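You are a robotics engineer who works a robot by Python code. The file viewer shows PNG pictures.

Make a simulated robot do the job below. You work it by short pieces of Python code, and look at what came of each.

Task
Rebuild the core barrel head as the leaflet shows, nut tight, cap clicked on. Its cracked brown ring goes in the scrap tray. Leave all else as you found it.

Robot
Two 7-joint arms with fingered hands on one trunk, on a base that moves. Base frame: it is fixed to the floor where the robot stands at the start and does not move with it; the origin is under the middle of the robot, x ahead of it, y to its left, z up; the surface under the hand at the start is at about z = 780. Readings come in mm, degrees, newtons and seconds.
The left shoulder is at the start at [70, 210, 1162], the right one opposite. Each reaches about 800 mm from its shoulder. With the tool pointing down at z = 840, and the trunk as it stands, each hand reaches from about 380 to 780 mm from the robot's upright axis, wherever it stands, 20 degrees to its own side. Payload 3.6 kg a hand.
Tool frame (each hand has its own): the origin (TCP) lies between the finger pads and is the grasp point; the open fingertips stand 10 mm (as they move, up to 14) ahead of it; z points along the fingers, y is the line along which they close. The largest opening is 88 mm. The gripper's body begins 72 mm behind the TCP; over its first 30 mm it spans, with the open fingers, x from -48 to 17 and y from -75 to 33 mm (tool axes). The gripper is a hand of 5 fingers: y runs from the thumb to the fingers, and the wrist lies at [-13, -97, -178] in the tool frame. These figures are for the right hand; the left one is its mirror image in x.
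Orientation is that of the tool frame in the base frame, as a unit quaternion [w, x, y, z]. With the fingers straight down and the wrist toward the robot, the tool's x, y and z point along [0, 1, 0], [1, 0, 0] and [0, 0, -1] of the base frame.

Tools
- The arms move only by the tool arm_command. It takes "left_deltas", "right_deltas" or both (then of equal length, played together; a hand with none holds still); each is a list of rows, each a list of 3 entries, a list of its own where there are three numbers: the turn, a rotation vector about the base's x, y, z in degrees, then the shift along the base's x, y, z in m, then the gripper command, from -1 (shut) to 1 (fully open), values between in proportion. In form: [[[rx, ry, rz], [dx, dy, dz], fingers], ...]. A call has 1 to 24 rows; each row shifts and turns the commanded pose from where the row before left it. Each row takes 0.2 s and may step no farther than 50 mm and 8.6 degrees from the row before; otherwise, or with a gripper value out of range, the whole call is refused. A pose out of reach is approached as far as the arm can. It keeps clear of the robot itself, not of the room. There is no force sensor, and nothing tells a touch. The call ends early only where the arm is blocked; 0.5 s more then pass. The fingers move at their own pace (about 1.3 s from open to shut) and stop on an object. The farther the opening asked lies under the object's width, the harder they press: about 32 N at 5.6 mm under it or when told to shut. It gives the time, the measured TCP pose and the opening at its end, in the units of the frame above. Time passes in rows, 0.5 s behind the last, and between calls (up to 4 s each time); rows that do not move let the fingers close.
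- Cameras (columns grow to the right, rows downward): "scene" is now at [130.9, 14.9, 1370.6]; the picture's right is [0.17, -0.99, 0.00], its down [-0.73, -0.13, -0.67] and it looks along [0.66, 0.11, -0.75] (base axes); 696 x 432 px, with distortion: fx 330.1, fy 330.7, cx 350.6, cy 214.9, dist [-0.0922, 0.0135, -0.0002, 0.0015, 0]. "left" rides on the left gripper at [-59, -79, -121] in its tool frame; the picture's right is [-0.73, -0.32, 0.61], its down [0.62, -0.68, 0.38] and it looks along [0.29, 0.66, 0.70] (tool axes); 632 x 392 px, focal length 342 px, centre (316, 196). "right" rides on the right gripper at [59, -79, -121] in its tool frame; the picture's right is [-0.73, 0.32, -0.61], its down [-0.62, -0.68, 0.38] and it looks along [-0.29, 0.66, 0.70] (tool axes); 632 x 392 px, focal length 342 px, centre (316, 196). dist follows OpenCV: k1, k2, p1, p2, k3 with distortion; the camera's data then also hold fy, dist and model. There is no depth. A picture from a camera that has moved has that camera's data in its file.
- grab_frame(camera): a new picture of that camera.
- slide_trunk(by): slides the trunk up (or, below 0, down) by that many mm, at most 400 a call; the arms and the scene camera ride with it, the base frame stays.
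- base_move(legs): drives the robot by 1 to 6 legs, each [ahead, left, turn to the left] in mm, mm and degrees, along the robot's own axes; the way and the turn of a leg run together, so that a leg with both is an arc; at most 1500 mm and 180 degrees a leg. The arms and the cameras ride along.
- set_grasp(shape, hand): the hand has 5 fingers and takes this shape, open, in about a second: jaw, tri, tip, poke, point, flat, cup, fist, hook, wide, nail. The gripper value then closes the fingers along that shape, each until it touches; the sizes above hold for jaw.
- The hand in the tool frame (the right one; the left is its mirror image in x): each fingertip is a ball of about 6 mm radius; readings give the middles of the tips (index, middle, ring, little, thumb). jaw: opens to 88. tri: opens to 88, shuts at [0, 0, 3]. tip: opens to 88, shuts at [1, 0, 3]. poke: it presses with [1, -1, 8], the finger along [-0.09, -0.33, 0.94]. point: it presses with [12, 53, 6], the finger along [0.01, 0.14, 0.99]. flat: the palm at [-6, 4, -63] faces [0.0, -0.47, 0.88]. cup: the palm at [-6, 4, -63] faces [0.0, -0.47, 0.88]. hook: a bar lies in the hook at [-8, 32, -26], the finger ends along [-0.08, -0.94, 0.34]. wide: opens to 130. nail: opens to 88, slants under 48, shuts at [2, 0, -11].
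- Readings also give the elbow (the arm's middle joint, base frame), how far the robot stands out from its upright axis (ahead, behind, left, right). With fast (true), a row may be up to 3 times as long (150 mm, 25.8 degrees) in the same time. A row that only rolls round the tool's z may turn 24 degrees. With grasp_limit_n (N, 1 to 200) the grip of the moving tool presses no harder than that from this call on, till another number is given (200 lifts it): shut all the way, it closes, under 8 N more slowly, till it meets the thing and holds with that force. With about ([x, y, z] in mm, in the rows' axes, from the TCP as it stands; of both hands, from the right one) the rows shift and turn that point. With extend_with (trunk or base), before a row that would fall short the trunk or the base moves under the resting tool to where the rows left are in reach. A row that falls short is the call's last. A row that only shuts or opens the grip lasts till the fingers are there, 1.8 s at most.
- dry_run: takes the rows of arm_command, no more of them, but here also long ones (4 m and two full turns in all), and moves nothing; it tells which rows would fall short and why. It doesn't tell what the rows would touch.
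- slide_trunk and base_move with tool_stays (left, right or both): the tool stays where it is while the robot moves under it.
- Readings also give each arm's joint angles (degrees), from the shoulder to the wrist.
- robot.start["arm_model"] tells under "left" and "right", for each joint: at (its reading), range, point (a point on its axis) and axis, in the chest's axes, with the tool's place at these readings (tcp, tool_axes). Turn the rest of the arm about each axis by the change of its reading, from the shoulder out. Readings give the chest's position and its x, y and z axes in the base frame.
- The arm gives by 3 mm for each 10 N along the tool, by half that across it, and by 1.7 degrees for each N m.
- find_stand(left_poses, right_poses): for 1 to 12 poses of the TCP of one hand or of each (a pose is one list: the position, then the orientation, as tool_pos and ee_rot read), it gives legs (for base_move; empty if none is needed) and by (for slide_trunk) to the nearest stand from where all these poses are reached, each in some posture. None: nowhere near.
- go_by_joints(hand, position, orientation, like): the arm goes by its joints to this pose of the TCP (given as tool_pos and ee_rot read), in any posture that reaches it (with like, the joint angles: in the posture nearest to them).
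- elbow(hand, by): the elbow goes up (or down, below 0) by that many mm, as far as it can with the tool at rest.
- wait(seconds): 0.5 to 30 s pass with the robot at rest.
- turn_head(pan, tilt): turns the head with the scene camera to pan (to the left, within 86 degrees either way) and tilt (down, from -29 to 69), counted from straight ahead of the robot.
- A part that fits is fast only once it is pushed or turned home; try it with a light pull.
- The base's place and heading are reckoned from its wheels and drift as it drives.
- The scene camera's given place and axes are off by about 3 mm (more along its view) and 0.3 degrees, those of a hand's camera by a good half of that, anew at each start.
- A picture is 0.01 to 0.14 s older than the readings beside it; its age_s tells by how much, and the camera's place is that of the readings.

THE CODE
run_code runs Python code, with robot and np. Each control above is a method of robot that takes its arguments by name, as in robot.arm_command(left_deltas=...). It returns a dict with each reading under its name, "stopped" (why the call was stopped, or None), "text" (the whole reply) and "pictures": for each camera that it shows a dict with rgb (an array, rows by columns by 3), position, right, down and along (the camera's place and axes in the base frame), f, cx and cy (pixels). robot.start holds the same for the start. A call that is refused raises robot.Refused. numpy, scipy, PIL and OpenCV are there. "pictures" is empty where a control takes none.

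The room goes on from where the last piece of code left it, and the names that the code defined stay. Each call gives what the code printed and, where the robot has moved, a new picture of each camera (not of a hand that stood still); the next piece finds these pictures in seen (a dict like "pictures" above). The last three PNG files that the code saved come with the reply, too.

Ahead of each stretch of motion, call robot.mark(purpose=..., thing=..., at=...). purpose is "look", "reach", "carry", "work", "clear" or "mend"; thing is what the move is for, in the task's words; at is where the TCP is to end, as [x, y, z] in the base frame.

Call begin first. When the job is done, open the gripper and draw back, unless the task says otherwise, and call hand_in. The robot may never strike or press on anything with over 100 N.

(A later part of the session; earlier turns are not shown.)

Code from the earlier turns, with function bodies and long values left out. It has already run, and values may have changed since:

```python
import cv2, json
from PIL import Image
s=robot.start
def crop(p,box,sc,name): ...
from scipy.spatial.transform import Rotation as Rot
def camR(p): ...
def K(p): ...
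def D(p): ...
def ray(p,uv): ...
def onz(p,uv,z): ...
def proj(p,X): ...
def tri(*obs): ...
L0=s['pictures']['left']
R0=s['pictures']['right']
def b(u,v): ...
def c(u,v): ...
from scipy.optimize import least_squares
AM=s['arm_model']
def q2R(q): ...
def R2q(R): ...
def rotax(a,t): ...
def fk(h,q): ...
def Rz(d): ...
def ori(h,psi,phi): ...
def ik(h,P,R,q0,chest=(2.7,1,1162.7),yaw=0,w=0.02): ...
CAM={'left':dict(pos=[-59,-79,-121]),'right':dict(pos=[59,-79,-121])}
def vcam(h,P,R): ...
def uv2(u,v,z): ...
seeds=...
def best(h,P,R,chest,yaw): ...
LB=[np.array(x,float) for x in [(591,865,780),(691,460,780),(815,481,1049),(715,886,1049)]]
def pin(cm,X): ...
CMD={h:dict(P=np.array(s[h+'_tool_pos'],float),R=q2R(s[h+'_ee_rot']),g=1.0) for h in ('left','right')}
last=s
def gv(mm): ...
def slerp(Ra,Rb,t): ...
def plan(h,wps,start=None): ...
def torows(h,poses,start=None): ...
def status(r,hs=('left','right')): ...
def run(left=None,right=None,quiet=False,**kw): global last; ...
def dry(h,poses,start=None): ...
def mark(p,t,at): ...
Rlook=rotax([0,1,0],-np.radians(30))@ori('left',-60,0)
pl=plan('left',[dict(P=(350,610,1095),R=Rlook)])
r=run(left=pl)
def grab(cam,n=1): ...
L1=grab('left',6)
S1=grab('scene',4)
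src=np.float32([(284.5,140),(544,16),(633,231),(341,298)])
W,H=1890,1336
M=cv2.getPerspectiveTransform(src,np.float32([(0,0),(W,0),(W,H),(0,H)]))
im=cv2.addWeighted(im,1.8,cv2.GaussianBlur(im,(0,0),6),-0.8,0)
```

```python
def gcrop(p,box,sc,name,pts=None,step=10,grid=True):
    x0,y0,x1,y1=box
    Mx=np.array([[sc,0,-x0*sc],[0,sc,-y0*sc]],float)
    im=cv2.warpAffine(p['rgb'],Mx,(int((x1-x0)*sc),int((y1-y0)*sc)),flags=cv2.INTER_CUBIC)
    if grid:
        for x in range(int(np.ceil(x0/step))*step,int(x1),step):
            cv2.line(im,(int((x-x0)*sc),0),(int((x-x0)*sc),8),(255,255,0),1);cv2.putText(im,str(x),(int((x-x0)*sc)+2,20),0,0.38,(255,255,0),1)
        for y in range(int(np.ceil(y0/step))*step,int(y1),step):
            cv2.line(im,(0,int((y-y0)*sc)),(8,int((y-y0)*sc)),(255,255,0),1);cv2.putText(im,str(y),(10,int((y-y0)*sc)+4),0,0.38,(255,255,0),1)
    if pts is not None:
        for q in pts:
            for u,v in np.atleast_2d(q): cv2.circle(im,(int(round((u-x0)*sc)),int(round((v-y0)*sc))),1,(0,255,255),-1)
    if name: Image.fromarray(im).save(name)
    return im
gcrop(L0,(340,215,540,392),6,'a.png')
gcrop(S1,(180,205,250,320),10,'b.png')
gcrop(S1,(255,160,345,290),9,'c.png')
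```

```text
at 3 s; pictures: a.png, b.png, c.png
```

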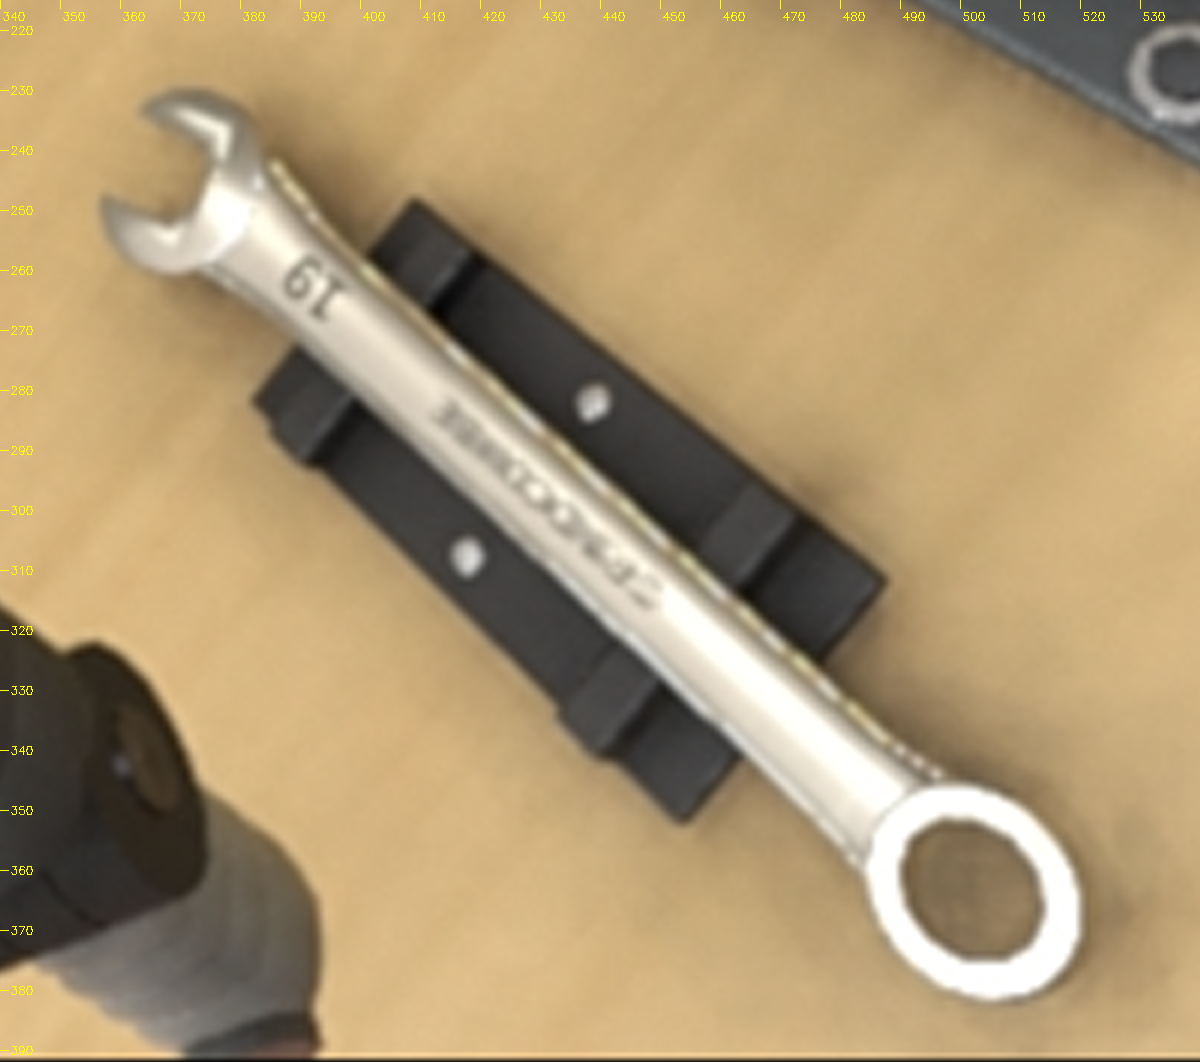

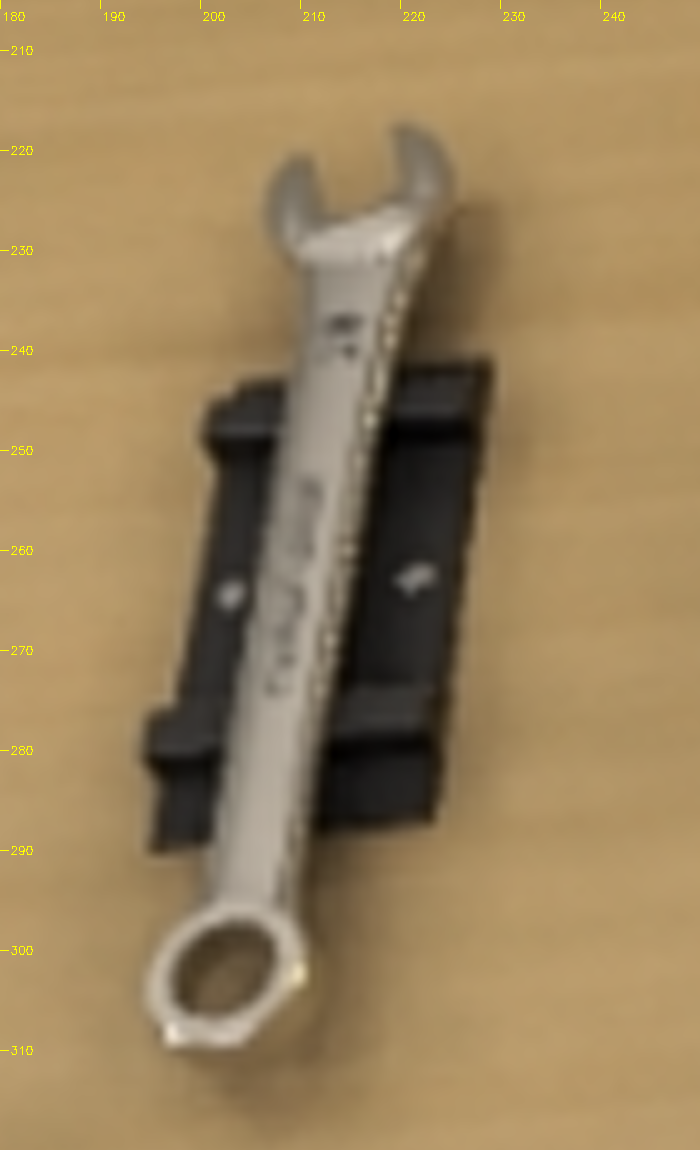

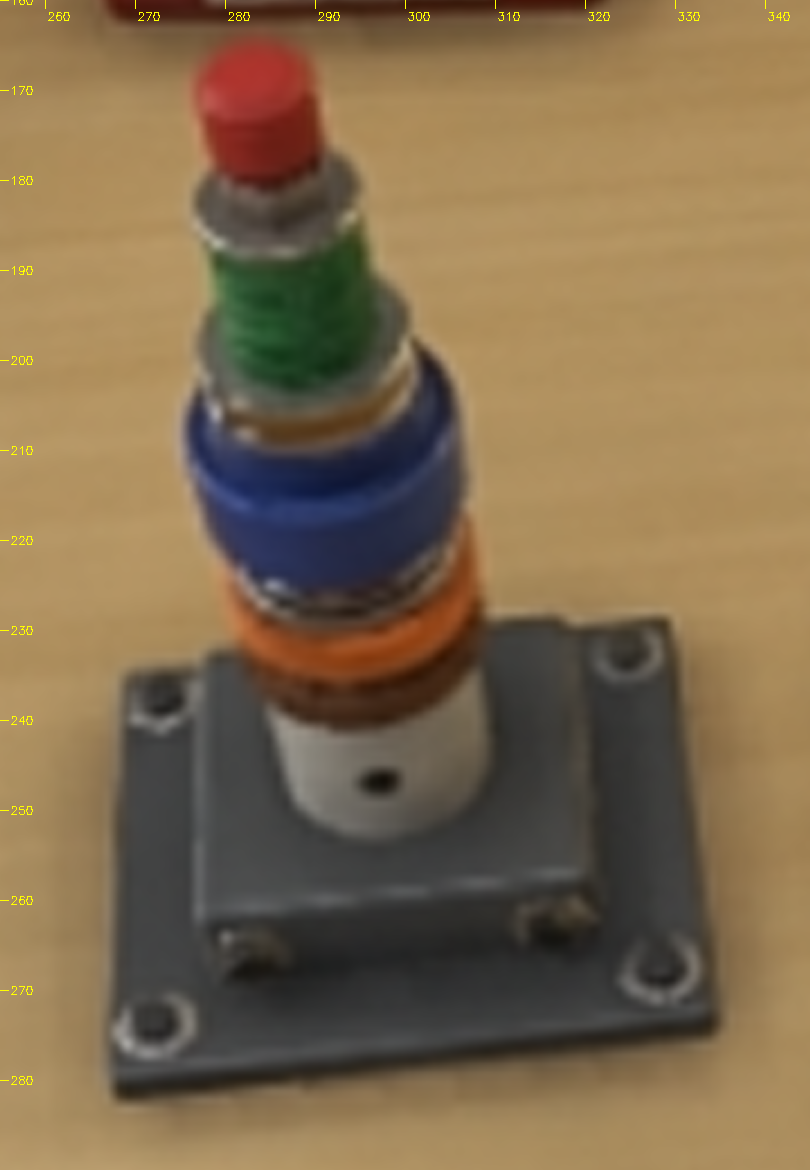

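```python
for n,a,bb in [('ring',(202.4,301.9),(502.3,363.5)),('tipL',(210.2,220.3),(357.2,247.8)),('tipR',(219.8,217.4),(363.8,233.2)),('scrL',(203,264.5),(417.8,307.6)),('scrR',(221.6,262.7),(438.8,282)),('19',(214.3,238.3),(392.3,263)),('restFL',(195,290),(453.8,352)),('restFR',(223.5,287),(487.6,311.7))]:
    print(n,tri((S1,a),(L0,bb)))
z=808
for n,uv in dict(ringL=(492,370),ringR=(512.5,357),tipL=(357.2,247.8),tipR=(363.8,233.2),thL=(370.5,253),thR=(377,239.5),eL1=(391,273),eR1=(399,259),eL2=(470,346),eR2=(482,332),ring=(502.3,363.5)).items(): print(n,onz(L0,uv,z))
for n,uv in dict(bar1a=(384.5,286),bar1b=(391,292),bar1c=(418,256),bar2a=(432.5,333.5),bar2b=(440.5,341),bar2c=(473,501-200),bar2d=(465,294.5)).items(): print(n,onz(L0,uv,797))
```

```text
ring (array([368.8, 345.6, 794. ]), [1.4, 1.4])
tipL (array([569.2, 423.5, 793.9]), [2.6, 2.6])
tipR (array([581.1, 404.1, 794.8]), [2.6, 2.6])
scrL (array([462.5, 397.1, 772.2]), [2.3, 2.3])
scrR (array([473.8, 357.3, 773.7]), [2.3, 2.3])
19 (array([520.3, 390.4, 793.4]), [1.8, 1.8])
restFL (array([402.4, 388.1, 767.8]), [2.1, 2.1])
restFR (array([419.7, 330.9, 769.1]), [1.6, 1.6])
ringL [367.6 354.  808. ]
ringR [368.9 331.3 808. ]
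tipL [563.3 418.  808. ]
tipR [575.5 399.6 808. ]
thL [544.6 404.7 808. ]
thR [555.  387.7 808. ]
eL1 [505.1 393.6 808. ]
eR1 [514.  375.7 808. ]
eL2 [393.8 359.4 808. ]
eR2 [399.1 341.6 808. ]
ring [368.3 342.5 808. ]
bar1a [501.  412.9 797. ]
bar1b [489.8 409.  797. ]
bar1c [508.  355.8 797. ]
bar2a [424.4 389.5 797. ]
bar2b [413.9 386.  797. ]
bar2c [430.8 332.6 797. ]
bar2d [440.6 335.6 797. ]
at 3 s; pictures: none, as the robot has not moved
```

```python
seeds['left'].append(np.array([7,-17,22,112,-52,-76,86.]))
for dz in (0,80,160,240):
    ch=np.array([2.7,1,1162.7+dz]);print('dz',dz)
    for phi in (0,15,30):
        for z in (805,900):
            q,e,m=ik('left',(464,372,z),ori('left',17,phi),seeds['left'][-1],ch);print('  wrench',phi,z,round(e,1),round(m,1),q)
    for h,psis in (('right',range(30,271,20)),('left',range(-250,-9,20))):
        out=[]
        for psi in psis:
            sc,q=best(h,(519,192,995),ori(h,psi,0),ch,0);out.append((psi,round(sc)))
        print('  nut',h,out)
```

```text
dz 0
  wrench 0 805 26.3 0.0 [ 32.7 -23.   42.9  92.1 -71.6 -81.   63.1]
  wrench 0 900 60.6 0.0 [ 36.6 -23.   39.5 101.5 -74.1 -81.   52.2]
  wrench 15 805 4.1 0.0 [ 21.1 -23.   32.2 103.6 -61.8 -81.   72.4]
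  wrench 15 900 37.5 0.0 [ 23.3 -23.   28.3 114.1 -63.3 -81.   63.2]
  wrench 30 805 0.0 4.4 [  8.9 -17.8  22.1 110.  -53.1 -76.6  87. ]
  wrench 30 900 8.7 0.0 [ 17.7 -23.   24.2 120.5 -58.1 -81.   72.2]
  nut right [(30, -54), (50, -31), (70, -5), (90, 5), (110, 13), (130, 19), (150, 21), (170, 19), (190, 14), (210, -3), (230, -27), (250, -50), (270, -70)]
  nut left [(-250, -29), (-230, -11), (-210, 0), (-190, 10), (-170, 18), (-150, 20), (-130, 16), (-110, 15), (-90, 17), (-70, 6), (-50, 0), (-30, -16), (-10, -38)]
dz 80
  wrench 0 805 0.0 0.0 [ 31.7 -23.   47.6  81.7 -72.9 -77.4  73. ]
  wrench 0 900 32.4 0.0 [ 33.1 -23.   42.3  93.8 -71.7 -81.   61.3]
  wrench 15 805 0.0 4.5 [ 16.2 -18.5  30.8  91.7 -58.  -75.8  84.5]
  wrench 15 900 9.9 0.0 [ 21.2 -23.   31.5 105.5 -61.7 -81.   70.9]
  wrench 30 805 0.0 10.3 [  3.9 -11.3  18.2  97.2 -50.3 -70.7 102.2]
  wrench 30 900 0.0 3.4 [ 10.3 -19.   22.7 112.  -53.9 -77.6  84.3]
  nut right [(30, -53), (50, -31), (70, -5), (90, 5), (110, 13), (130, 19), (150, 21), (170, 19), (190, 13), (210, -5), (230, -27), (250, -48), (270, -66)]
  nut left [(-250, -15), (-230, 0), (-210, 5), (-190, 15), (-170, 18), (-150, 21), (-130, 18), (-110, 17), (-90, 11), (-70, 4), (-50, -2), (-30, -21), (-10, -37)]
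dz 160
  wrench 0 805 0.0 6.1 [ 29.7 -16.9  48.   64.3 -71.5 -70.5  86.1]
  wrench 0 900 0.0 0.0 [ 31.5 -23.   45.7  84.3 -72.2 -79.8  71.2]
  wrench 15 805 0.0 11.3 [ 13.9 -11.4  26.5  75.2 -54.6 -69.7  99.3]
  wrench 15 900 0.0 3.2 [ 17.2 -19.8  31.5  94.3 -58.8 -76.8  81.9]
  wrench 30 805 0.0 17.2 [  3.7  -5.1  13.9  79.9 -50.4 -63.8 118.2]
  wrench 30 900 0.0 9.1 [  4.5 -12.5  18.9  99.9 -50.6 -71.9  99.3]
  nut right [(30, -54), (50, -32), (70, -7), (90, 5), (110, 13), (130, 17), (150, 19), (170, 16), (190, 8), (210, -14), (230, -35), (250, -54), (270, -70)]
  nut left [(-250, -7), (-230, 1), (-210, 8), (-190, 18), (-170, 17), (-150, 18), (-130, 16), (-110, 19), (-90, 8), (-70, -2), (-50, -9), (-30, -28), (-10, -55)]
dz 240
  wrench 0 805 0.0 17.7 [ 34.   -5.3  48.9  31.7 -77.  -61.8 107.5]
  wrench 0 900 0.0 4.7 [ 29.9 -18.3  48.1  68.2 -71.7 -71.8  83.3]
  wrench 15 805 0.0 19.7 [ 17.8  -3.3  20.7  49.5 -54.2 -61.  118. ]
  wrench 15 900 0.0 10.0 [ 13.9 -12.8  27.4  78.7 -55.  -71.   96.4]
  wrench 30 805 0.0 21.8 [  9.8  -1.2  11.6  54.6 -56.7 -53.9 136.6]
  wrench 30 900 0.0 15.8 [  3.3  -6.2  14.7  83.6 -50.2 -65.2 115.1]
  nut right [(30, -59), (50, -37), (70, -15), (90, 2), (110, 10), (130, 14), (150, 14), (170, 9), (190, -10), (210, -30), (230, -50), (250, -68), (270, -82)]
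  nut left [(-250, -7), (-230, 1), (-210, 9), (-190, 19), (-170, 18), (-150, 19), (-130, 19), (-110, 16), (-90, 15), (-70, 6), (-50, 4), (-30, 0), (-10, -25)]
at 3 s; pictures: none, as the robot has not moved
```

```python
mark('reach','cap',(519,192,1075))
r=robot.set_grasp(shape='tri',hand='right');print(r['right_fingertips'],r['right_opening'])
r=robot.slide_trunk(by=140,tool_stays='both');last=r;print(r['text'])
status(r)
Rcap=ori('right',120,0)
pr=plan('right',[dict(P=(519,192,1072),R=Rcap,g=gv(56))])
dry('right',pr)
Rw=ori('left',17,9)
pl=plan('left',[dict(P=(440,450,930),R=ori('left',-20,9),g=gv(50)),dict(P=(464,372,860),R=Rw),dict(P=(464,372,803))])
dry('left',pl)
```

```text
[[6.7, 48.6, 1.7], [-7.0, 50.3, 2.9], [-20.7, -5.9, -43.1], [-30.4, -7.4, -46.8], [0.1, -50.6, 0.4]] 86.3
time_s: 6.4
left_tool_pos: [349.8, 606.9, 1095.2]
left_ee_rot: [0.223, 0.483, 0.837, 0.129]
left_opening: 87.8
left_shape: jaw
left_fingertips: [[-5.8, 48.6, 2.0], [9.5, 49.9, 3.0], [22.9, 49.7, -0.6], [36.2, 48.2, -16.2], [-0.2, -49.8, 1.2]]
left_joint angles: [-38.8, 38.8, 62.0, 111.2, 64.9, -46.3, 7.3]
left_elbow: [-59.5, 424.2, 1119.5]
right_tool_pos: [568.1, -26.8, 1087.9]
right_ee_rot: [0.0, 0.707, 0.707, -0.001]
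right_opening: 86.3
right_shape: tri
right_fingertips: [[6.7, 48.6, 1.7], [-7.0, 50.3, 2.9], [-21.5, -5.3, -46.7], [-30.0, -7.0, -51.8], [0.1, -50.6, 0.4]]
right_joint angles: [94.5, 23.9, -102.0, 98.4, 55.2, -71.9, 83.5]
right_elbow: [363.6, -308.3, 1319.8]
trunk travel left (down, up): [-837.0, 103.0]
robot x, y, heading: [0.3, 0.3, -0.1]
stands out: [632.0, 267.0, 671.0, 371.0]
chest position: [2.8, 1.1, 1303.3]
chest axes: [[1.0, 0.0, -0.0017], [0.0, 1.0, -0.0013], [0.0017, 0.0013, 1.0]]
head pan, tilt: [9.7, 48.0]
t=6.4 left pos [ 349.8  606.9 1095.2] err [-0.2 -3.1  0.2] rot err [0.  0.1 0. ] open 87.8 q [-38.8  38.8  62.  111.2  64.9 -46.3   7.3]
t=6.4 right pos [ 568.1  -26.8 1087.9] err [-0.3 -0.5 -0.5] rot err [0. 0. 0.] open 86.3 q [  94.5   23.9 -102.    98.4   55.2  -71.9   83.5]
every row is in reach
right fingertips at the last pose, as now bent (base frame): [[556.0, 221.0, 1071.0], [564.0, 209.0, 1070.0], [523.0, 169.0, 1119.0], [526.0, 161.0, 1125.0], [474.0, 166.0, 1072.0]]
every row is in reach
left fingertips at the last pose, as now bent (base frame): [[454.0, 417.0, 803.0], [440.0, 414.0, 800.0], [427.0, 410.0, 801.0], [412.0, 403.0, 814.0], [478.0, 321.0, 803.0]]
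at 6 s; pictures: scene
```

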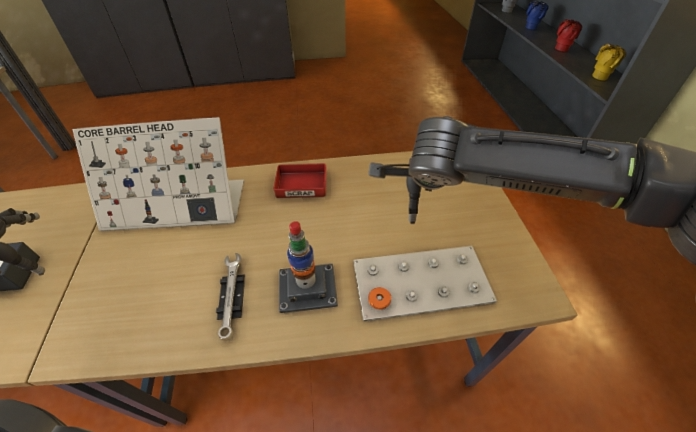

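```python
S2=grab('scene',4);R2=grab('right',4)
def sync(h,r=None):
    r=r or last
    CMD[h]['P']=np.array(r[h+'_tool_pos'],float)
sync('left');sync('right')
pl=plan('left',[dict(P=(445,415,895),R=ori('left',-10,9),g=gv(50),v=35,w=7)])
pr=plan('right',[dict(P=(519,192,1066),R=Rcap,g=gv(56),n=len(pl))])
print(len(pl))
mark('reach','cap',(519,192,1066))
r=run(left=pl,right=pr)
L3=grab('left',4);R3=grab('right',4);S3=grab('scene',4)
print(r['right_fingertips'],r['left_fingertips'],r['left_elbow'],r['chest position'])
```

```text
9
t=9.4 left pos [443.2 415.8 896.9] err [-1.8  0.8  1.9] rot err [ 0.   0.1 -0.1] open 49.3 q [  5.8  -3.2  24.2 106.2 -30.5 -81.1  54.6]
t=9.4 right pos [ 517.4  189.9 1067.2] err [-1.6 -2.1  1.2] rot err [ 0.1  0.2 -0.3] open 56.9 q [ 86.1  -5.  -95.6  77.5  54.9 -63.6  62.5]
[[7.3, 34.1, 3.8], [-6.7, 34.3, 3.7], [-21.5, -5.3, -46.7], [-31.4, -6.0, -51.4], [-0.7, -34.8, 3.2]] [[-4.7, 31.0, 2.8], [8.6, 31.3, 3.5], [22.8, 32.0, 0.1], [35.4, 33.7, -10.0], [-1.1, -31.7, 3.1]] [127.6, 205.9, 997.2] [2.6, 1.6, 1301.8]
at 9 s; pictures: scene, right, left
```

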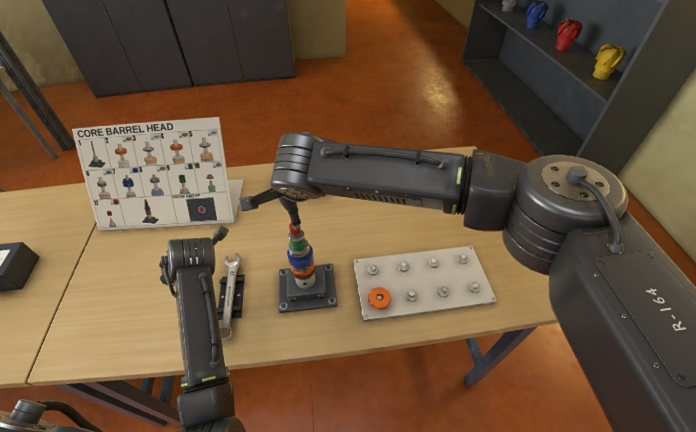

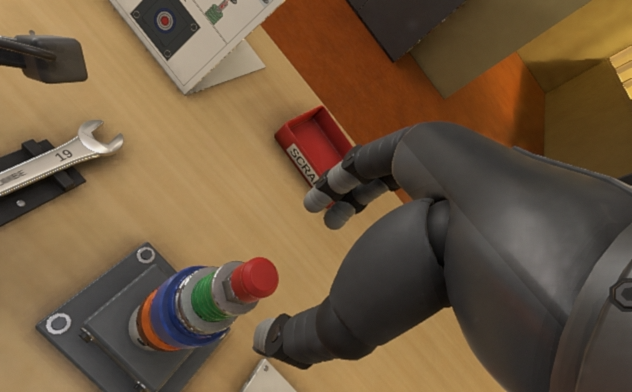

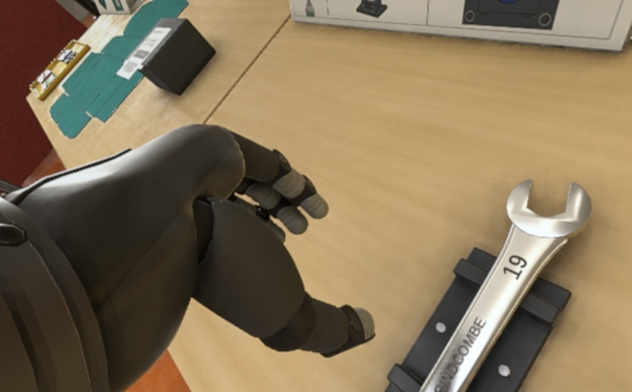

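```python
rr=robot.grab_frame(camera='right');print(rr['text'][:1500])
L3=grab('left',4);R3=grab('right',4);S3=grab('scene',4)
print(R3['position'],L3['position'])
gcrop(R3,(20,225,300,392),5,'a.png')
gcrop(L3,(400,165,620,392),5,'b.png')
gcrop(R3,(0,100,140,230),7,'c.png')
```

```text
taken
[ 417.   199.9 1187.9] [ 469.9  330.7 1025.1]
at 9 s; pictures: a.png, b.png, c.png
```

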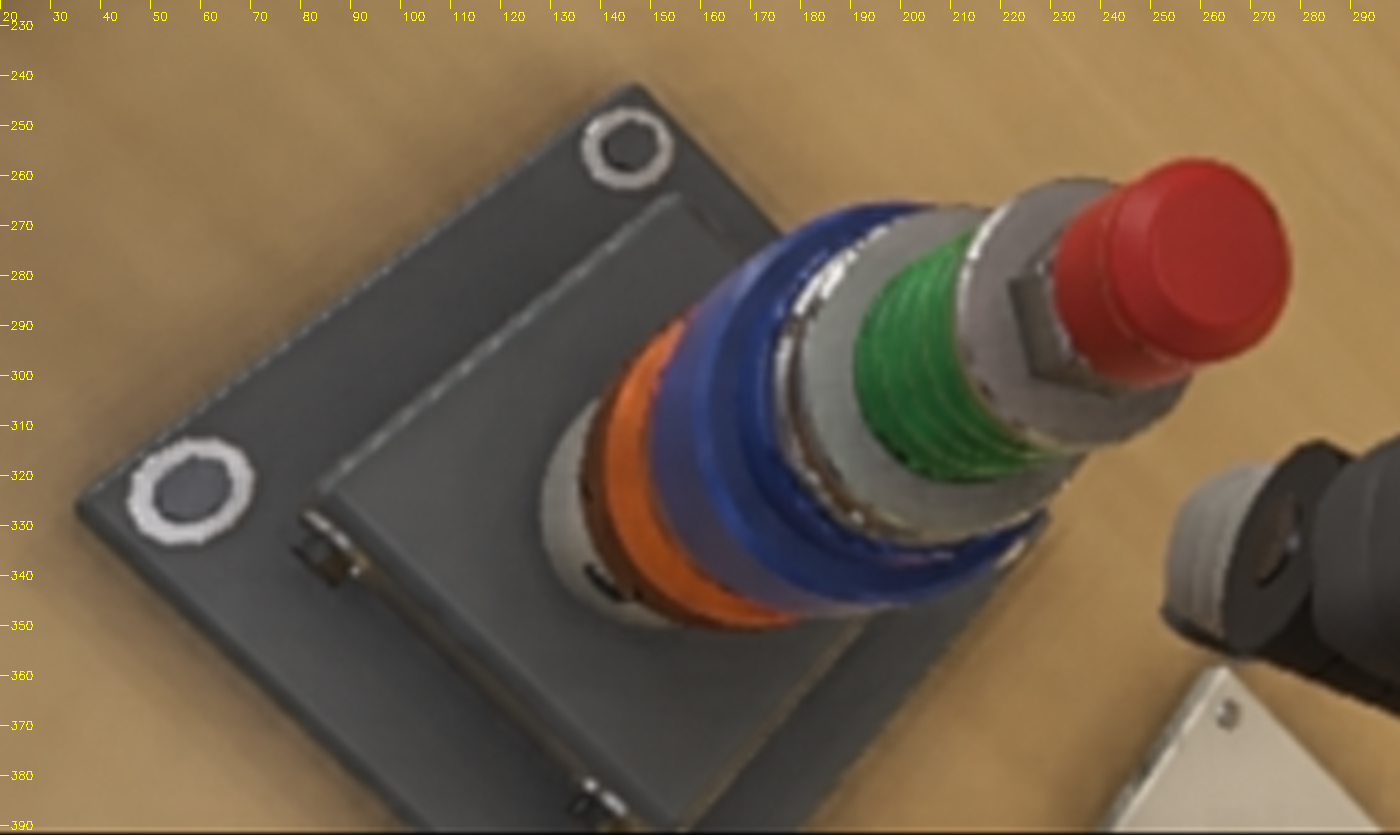

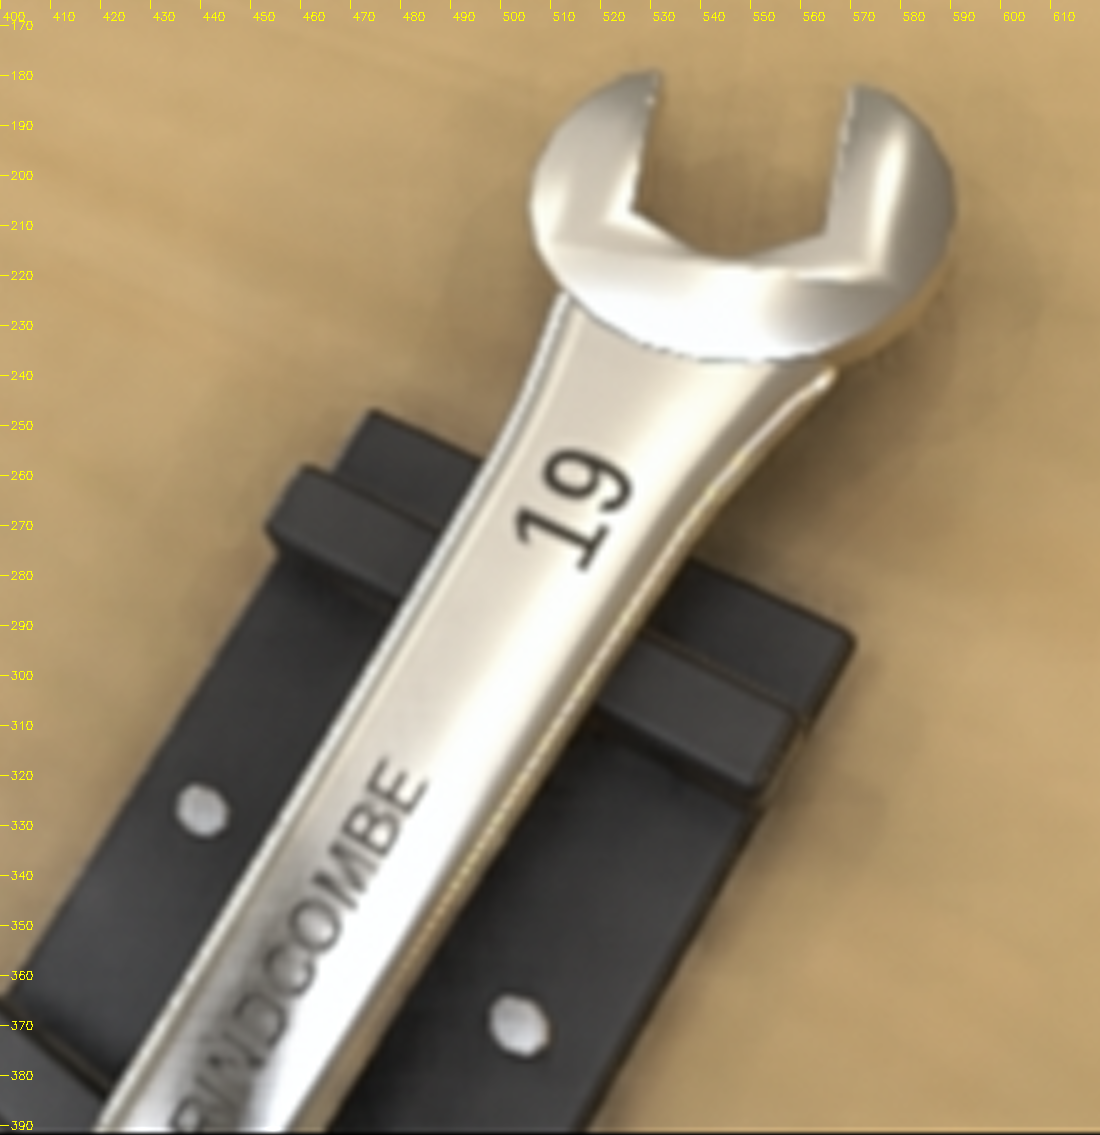

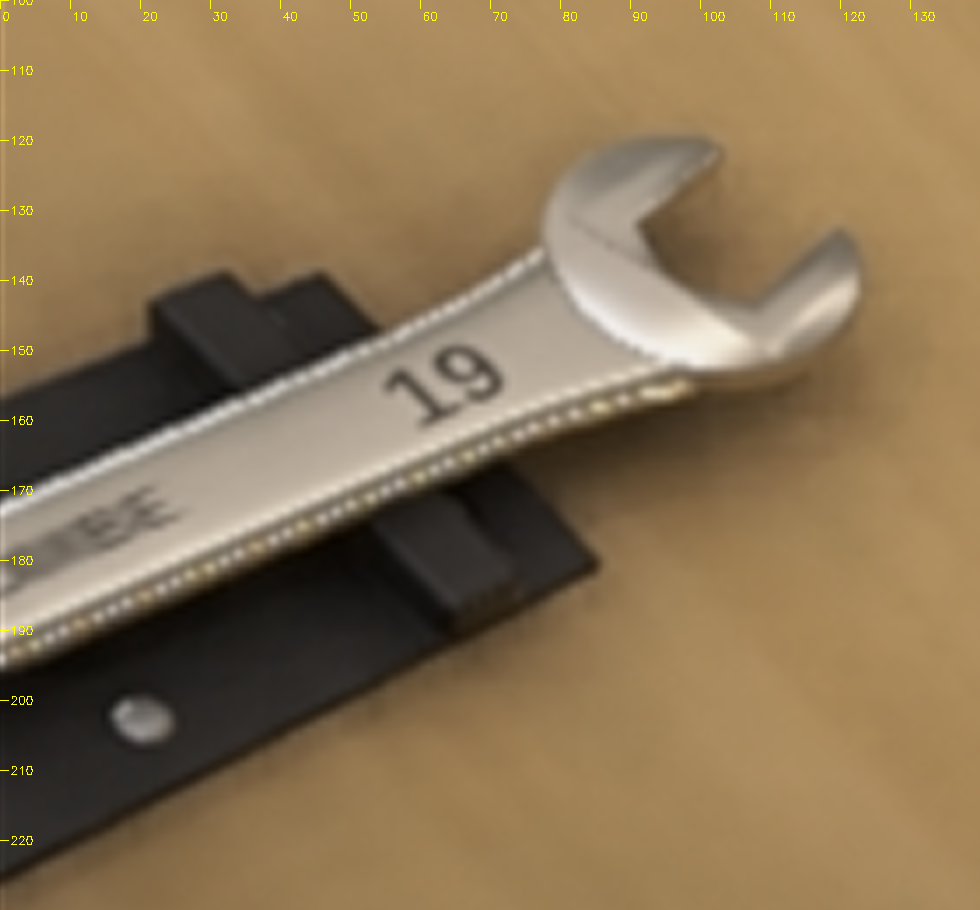

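```python
gcrop(L0,(440,0,632,250),5,'a.png')
gcrop(R2,(0,220,320,392),5,'b.png')
gcrop(S2,(205,210,505,345),6,'c.png')
for nm,p,h,rd in [('L0',L0,'left',s),('R0',R0,'right',s),('L3',L3,'left',last),('R3',R3,'right',last)]:
    Rt=q2R(rd[h+'_ee_rot']);print(nm,Rt.T@(p['position']-np.array(rd[h+'_tool_pos'])),np.degrees(Rot.from_matrix((camR(p)@Rt)@CAM[h]['R'].T).as_rotvec()))
```

```text
L0 [ -59.7  -78.5 -120.7] [0. 0. 0.]
R0 [  57.6  -80.7 -121.3] [0. 0. 0.]
L3 [ -60.5  -79.1 -120.3] [-0.   0.1  0.1]
R3 [  58.9  -82.5 -120.3] [ 0.  -0.1  0.1]
at 9 s; pictures: a.png, b.png, c.png
```

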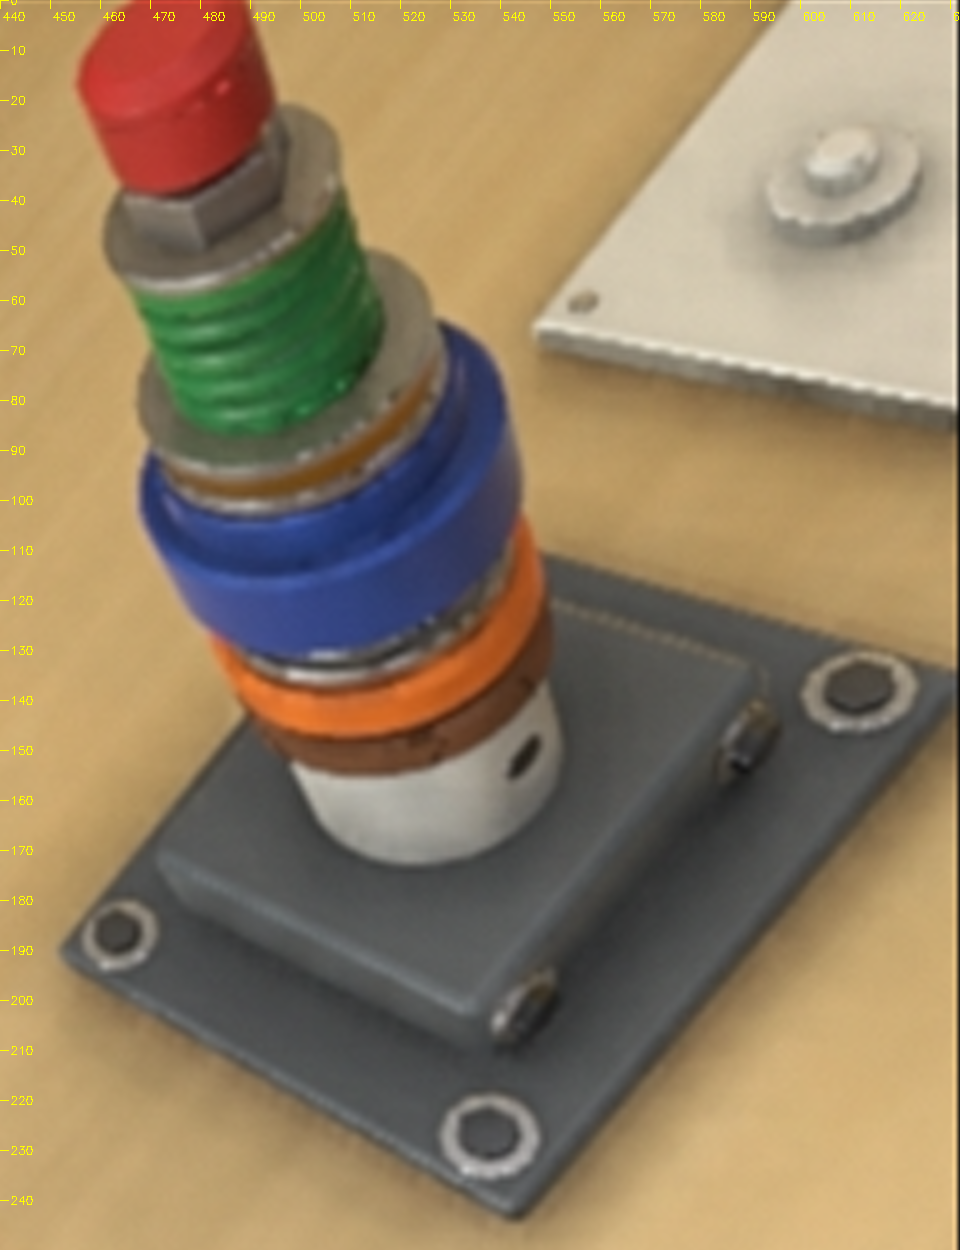

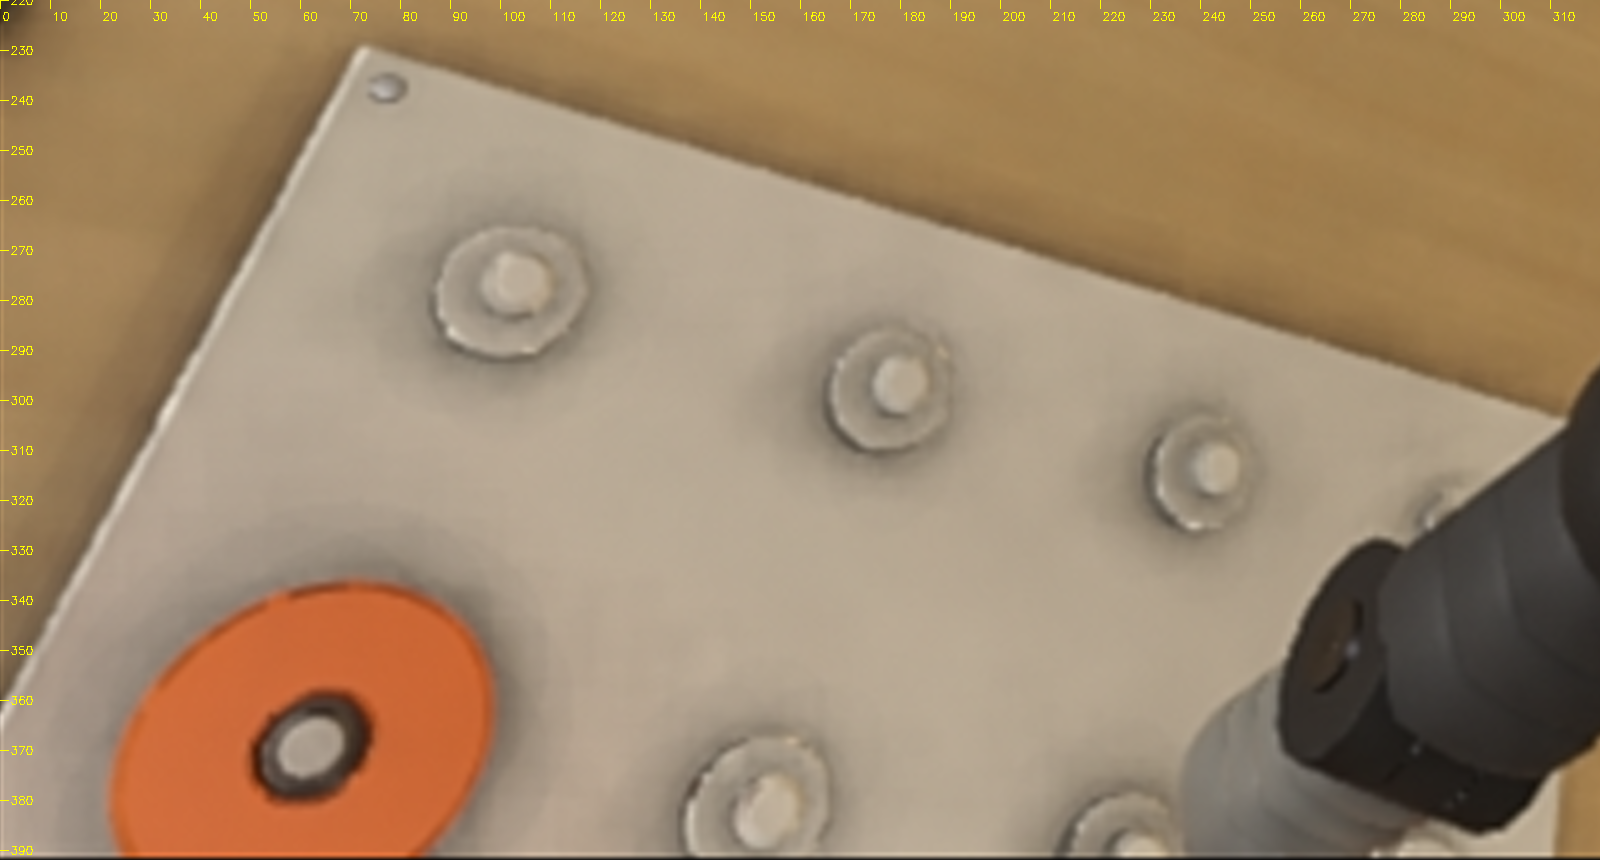

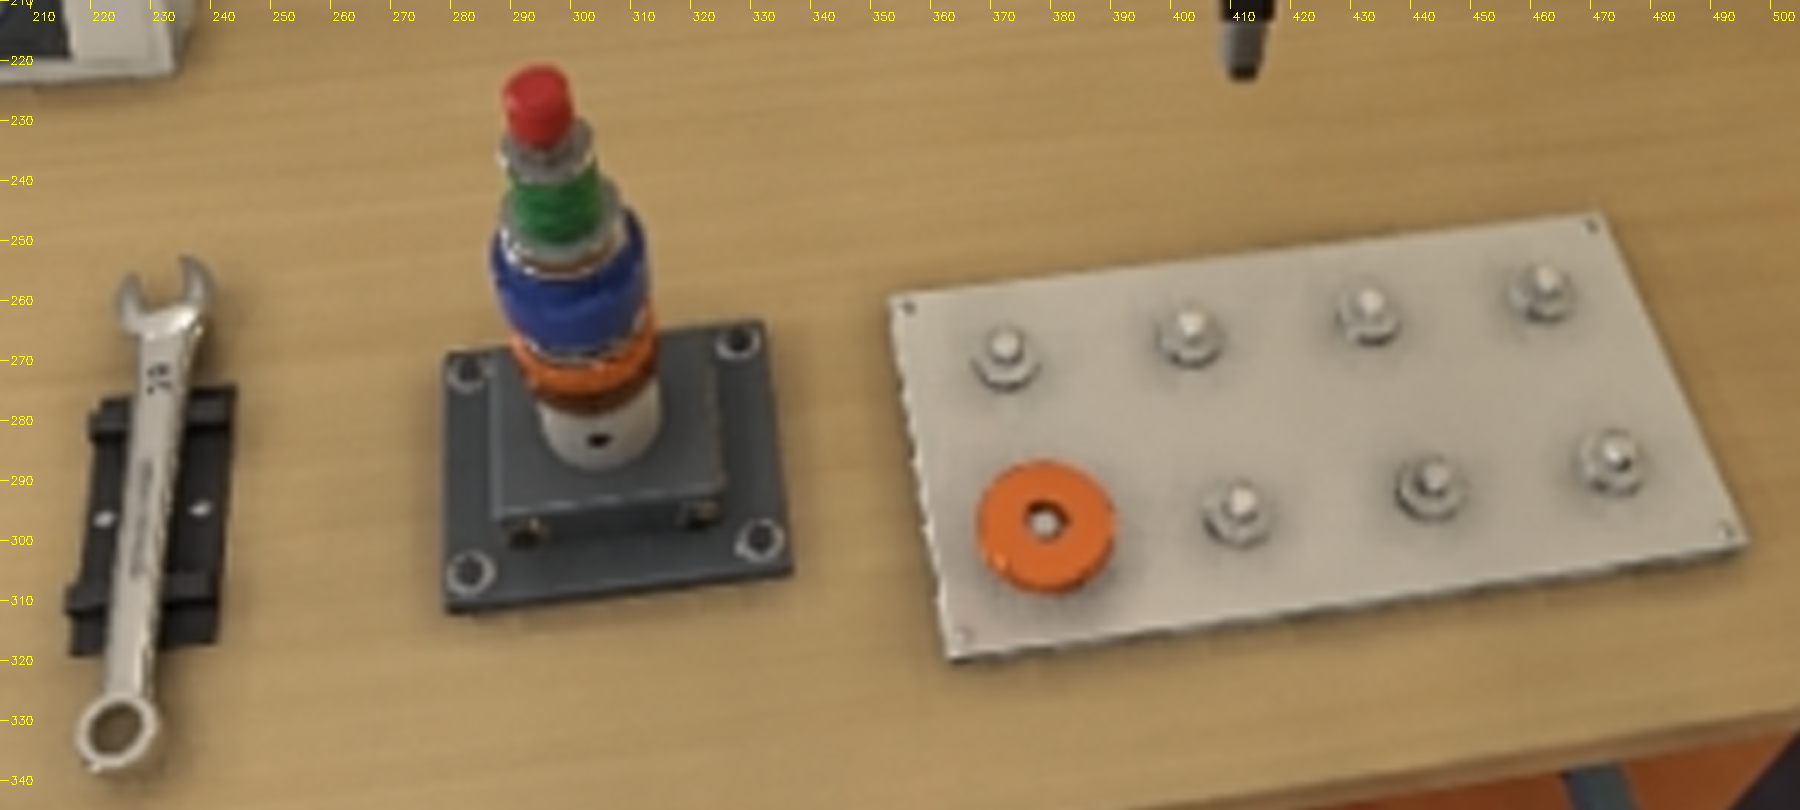

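```python
print(rr.keys())
rd=robot.dry_run(right_deltas=[[[0,0,0],[0,0,0],gv(56)]]);print(rd.keys(),rd['text'])
VIEWS={'S1':('scene',S1),'S2':('scene',S2),'L0':('left',L0),'L3':('left',L3),'R2':('right',R2),'R3':('right',R3),'L1':('left',L1)}
OBS={
'boltFL':{'S1':(272,273.8),'S2':(283.3,305.5),'L0':(537.8,227.2),'R3':(58.2,323.2)},
'boltBL':{'S1':(272.6,237.7),'S2':(283,271.7),'L0':(463.8,186.8),'R3':(145.5,254.6)},
'boltFR':{'S1':(328.3,267.8),'S2':(331.7,300),'L0':(612,138.3)},
'boltBR':{'S1':(324.8,232.4),'S2':(328,267.2)},
'plBL':{'L0':(556.6,60.3),'R2':(77.4,237.6),'R3':(265.5,367.7),'S2':(356.5,261.2)},
'ped1':{'L0':(608.6,35.8),'R2':(102.3,277.8),'S2':(372.7,269.6)},
'scrL':{'S1':(203,264.5),'S2':(222.5,296.5),'L0':(417.8,307.6),'L3':(440.4,327)},
'scrR':{'S1':(221.6,262.7),'S2':(238.4,294.8),'L0':(438.8,282),'L3':(503.8,370),'R3':(20.4,202.7)},
'jawL':{'L3':(526.5,206.5),'R3':(91,131.5)},
'jawR':{'L3':(565,212),'R3':(107.7,144.7)},
'tipL':{'L3':(532,179.5),'R3':(102.8,121.2),'L0':(357.2,247.8)},
'tipR':{'L3':(570.5,182.3),'R3':(120,132.8),'L0':(363.8,233.2)},
'n9':{'L3':(517.7,260.7),'R3':(66.3,152.6),'L0':(390.5,260.5)},
'ring':{'S1':(202.4,301.9),'S2':(224.6,331.8),'L0':(502.3,363.5)},
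'cap':{'R3':(262.5,276.5),'S1':(283.2,168.8),'S2':(294.4,225.2)},
'hole':{'S1':(297,246.7),'S2':(304.7,283.2),'L0':(544.8,151.3),'R3':(141.3,341.3)},
'restBR':{'L3':(571,293),'R3':(85.4,180.5),'L0':(409,248.2)},
'restBL':{'L3':(474.3,246.7),'R3':(46,139),'L0':(382,281.6)},
}
COR={k:np.zeros(6) for k in ('scene','left','right')}
def fix(cam,p,cor=None,extra=None):
    c=(COR[cam] if cor is None else cor).copy()
    if extra is not None: c=c+extra
    R=camR(p);q=dict(p);q['position']=np.array(p['position'])+R.T@c[:3]
    R2=Rot.from_rotvec(np.radians(c[3:])).as_matrix()@R
    q['right'],q['down'],q['along']=R2;return q
LM={}
def BA(verbose=True):
    names=list(OBS);vs=list(VIEWS)
    X0=np.array([tri(*[(fix(*VIEWS[v]),uv) for v,uv in OBS[n].items()])[0] for n in names])
    def f(x):
        cs=dict(zip(('scene','left','right'),x[:18].reshape(3,6)));ex=x[18:18+6*len(vs)].reshape(-1,6);X=x[18+6*len(vs):].reshape(-1,3)
        res=[cs['scene']/[3,3,4,.3,.3,.3],cs['left']/[1.7,1.7,2.2,.2,.2,.2],cs['right']/[1.7,1.7,2.2,.2,.2,.2],(ex/[.4,.4,.4,.04,.04,.04]).ravel()]
        for j,v in enumerate(vs):
            idx=[i for i,n in enumerate(names) if v in OBS[n]]
            if not idx: continue
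            p=fix(VIEWS[v][0],VIEWS[v][1],cs[VIEWS[v][0]],ex[j])
            res.append(((proj(p,X[idx])-np.array([OBS[names[i]][v] for i in idx]))/0.4).ravel())
        return np.concatenate(res)
    x0=np.r_[COR['scene'],COR['left'],COR['right'],np.zeros(6*len(vs)),X0.ravel()]
    r=least_squares(f,x0,loss='soft_l1',f_scale=2)
    cov=np.linalg.inv(r.jac.T@r.jac);sd=np.sqrt(np.diag(cov))
    for i,k in enumerate(('scene','left','right')):
        COR[k]=r.x[6*i:6*i+6];print(k,np.round(COR[k],2).tolist(),np.round(sd[6*i:6*i+6],2).tolist())
    o=18+6*len(vs)
    for i,n in enumerate(names):
        LM[n]=r.x[o+3*i:o+3*i+3]
        if verbose: print(n,LM[n],sd[o+3*i:o+3*i+3],{v:round(float(np.linalg.norm(proj(fix(*VIEWS[v],extra=r.x[18+6*vs.index(v):24+6*vs.index(v)]),LM[n])[0]-uv)),1) for v,uv in OBS[n].items()})
    print('cost',r.cost)
    return {v:r.x[18+6*j:24+6*j] for j,v in enumerate(vs)}
EX=BA()
```

```text
dict_keys(['stopped', 'text', 'taken', 'pictures'])
dict_keys(['stopped', 'text', 'every row is in reach', 'right fingertips at the last pose, as now bent (base frame)', 'pictures']) every row is in reach
right fingertips at the last pose, as now bent (base frame): [[543.0, 214.0, 1064.0], [550.0, 202.0, 1065.0], [522.0, 170.0, 1114.0], [527.0, 160.0, 1118.0], [487.0, 173.0, 1064.0]]
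scene [1.09, -1.91, -2.93, -0.07, -0.05, -0.25] [2.19, 2.15, 2.19, 0.16, 0.16, 0.16]
left [0.49, 1.12, -1.34, 0.11, 0.04, 0.14] [1.16, 1.13, 1.38, 0.15, 0.14, 0.13]
right [0.02, -1.49, 2.96, -0.17, -0.12, 0.08] [1.16, 1.27, 1.51, 0.16, 0.15, 0.13]
boltFL [458.7 233.4 790.7] [0.8 0.8 2.5] {'S1': 0.1, 'S2': 0.1, 'L0': 0.2, 'R3': 0.2}
boltBL [548.5 261.2 791.9] [1.2 0.8 2.7] {'S1': 0.2, 'S2': 0.3, 'L0': 0.1, 'R3': 0.2}
boltFR [493.2 122.1 789.9] [1.1 1.  2.6] {'S1': 0.1, 'S2': 0.1, 'L0': 0.0}
boltBR [580.9 148.9 794.2] [ 7.9  2.6 11.2] {'S1': 0.2, 'S2': 0.2}
plBL [616.1  80.6 786.3] [1.3 1.  2.5] {'L0': 0.1, 'R2': 0.0, 'R3': 0.2, 'S2': 0.1}
ped1 [594.1  34.8 792.1] [1.3 1.  2.6] {'L0': 0.2, 'R2': 0.2, 'S2': 0.1}
scrL [459.  393.4 782.2] [0.7 0.8 2.3] {'S1': 0.0, 'S2': 0.1, 'L0': 0.1, 'L3': 0.0}
scrR [470.9 354.8 782.1] [0.7 0.7 2.2] {'S1': 0.1, 'S2': 0.2, 'L0': 0.1, 'L3': 0.1, 'R3': 0.1}
jawL [550.4 410.3 799.5] [1.6 1.6 4. ] {'L3': 0.2, 'R3': 0.3}
jawR [563.4 395.3 792.4] [1.5 1.2 3.5] {'L3': 0.2, 'R3': 0.3}
tipL [567.4 421.7 798.4] [1.6 1.4 3.4] {'L3': 0.2, 'R3': 0.2, 'L0': 0.3}
tipR [578.4 404.2 799.1] [1.7 1.3 3.5] {'L3': 0.4, 'R3': 0.4, 'L0': 1.1}
n9 [519.3 388.3 803.6] [1.  0.9 2.8] {'L3': 0.3, 'R3': 0.4, 'L0': 0.4}
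ring [367.  343.2 802.3] [0.7 0.9 3. ] {'S1': 0.2, 'S2': 0.3, 'L0': 0.2}
cap [ 520.8  191.2 1024.2] [1.7 0.9 2.5] {'R3': 0.0, 'S1': 0.1, 'S2': 0.2}
hole [498.9 184.8 841.7] [0.9 0.8 2.4] {'S1': 0.1, 'S2': 0.0, 'L0': 0.0, 'R3': 0.0}
restBR [529.7 363.1 781. ] [1.  0.8 2.7] {'L3': 0.2, 'R3': 0.1, 'L0': 0.4}
restBL [513.1 419.1 780.3] [1.  1.1 3. ] {'L3': 0.2, 'R3': 0.2, 'L0': 0.2}
cost 15.064782746480759
at 9 s; pictures: scene
```

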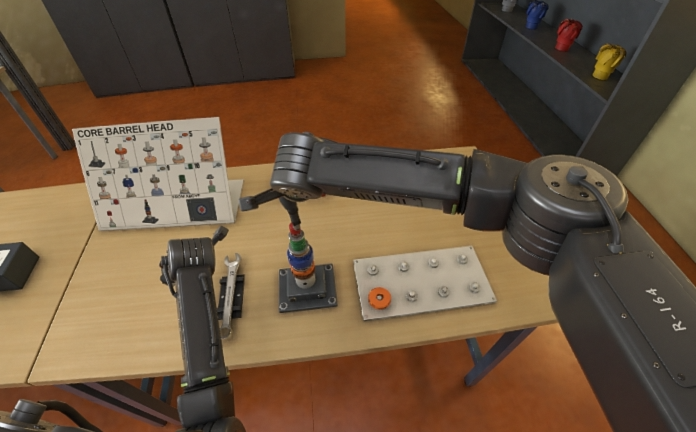

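```python
def circ(c,r,z,n=48):
    t=np.linspace(0,2*np.pi,n,endpoint=False);return np.c_[c[0]+r*np.cos(t),c[1]+r*np.sin(t),np.full(n,z)]
def ball(p,X,r,n=32):
    d=np.array(X)-p['position'];d/=np.linalg.norm(d);a=np.cross(d,[0,0,1]);a/=np.linalg.norm(a);b_=np.cross(d,a)
    t=np.linspace(0,2*np.pi,n,endpoint=False);return proj(p,X+r*(np.outer(np.cos(t),a)+np.outer(np.sin(t),b_)))
def tips(h,r=None):
    r=r or last;return np.array(r[h+'_tool_pos'])+np.array(r[h+'_fingertips'])@q2R(r[h+'_ee_rot']).T
fR3=fix('right',R3);fL0=fix('left',L0);fL3=fix('left',L3)
a1=gcrop(R3,(240,170,380,370),5,None,[ball(fR3,X,6) for X in tips('right')[[0,1,4]]])
a2=gcrop(L3,(250,160,390,360),5,None,[ball(fL3,X,6) for X in tips('left')[[0,1,2,4]]])
Image.fromarray(np.hstack([a1,a2])).save('a.png')
AX=np.array([520.3,191.5])
def fitcirc(obs,z0,r0,ax=None):
    def f(x):
        c=ax if ax is not None else x[2:4];out=[]
        for p,uvs in obs:
            q=proj(p,circ(c,x[1],x[0],720))
            for uv in uvs:
                d=np.linalg.norm(q-uv,axis=1);i=d.argmin();t=q[(i+1)%720]-q[i-1];t/=np.linalg.norm(t);out.append(t[0]*(uv[1]-q[i,1])-t[1]*(uv[0]-q[i,0]))
        return np.array(out)
    r=least_squares(f,[z0,r0]+([] if ax is not None else list(AX)),diff_step=1e-4);return r.x,np.abs(r.fun).max()
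print('flange top',fitcirc([(fR3,[(236,260.7),(224,264),(214,275),(212.3,286),(216,300),(228,312),(239,314.5),(251,309),(258,300)]),(fL0,[(461,46),(464.5,38.5),(465,54),(476,56.5),(490,52),(502,42),(508,31),(505,23),(498,20.7)])],985,17))
print('blue shoulder',fitcirc([(fR3,[(200,265.3),(185,268),(169,280),(160,298),(160,315),(168,332),(183,343),(198,346),(214,342),(227,331)]),(fL0,[(468,101),(472,110),(487,115.3),(505,113),(522,104),(535,92),(540.5,78),(536,68)])],930,28))
```

```text
flange top (array([996.5,  15.5, 519.6, 191.6]), np.float64(1.0123789902557698))
blue shoulder (array([939.7,  27.5, 519.1, 191.7]), np.float64(2.094458507608577))
at 9 s; pictures: a.png
```

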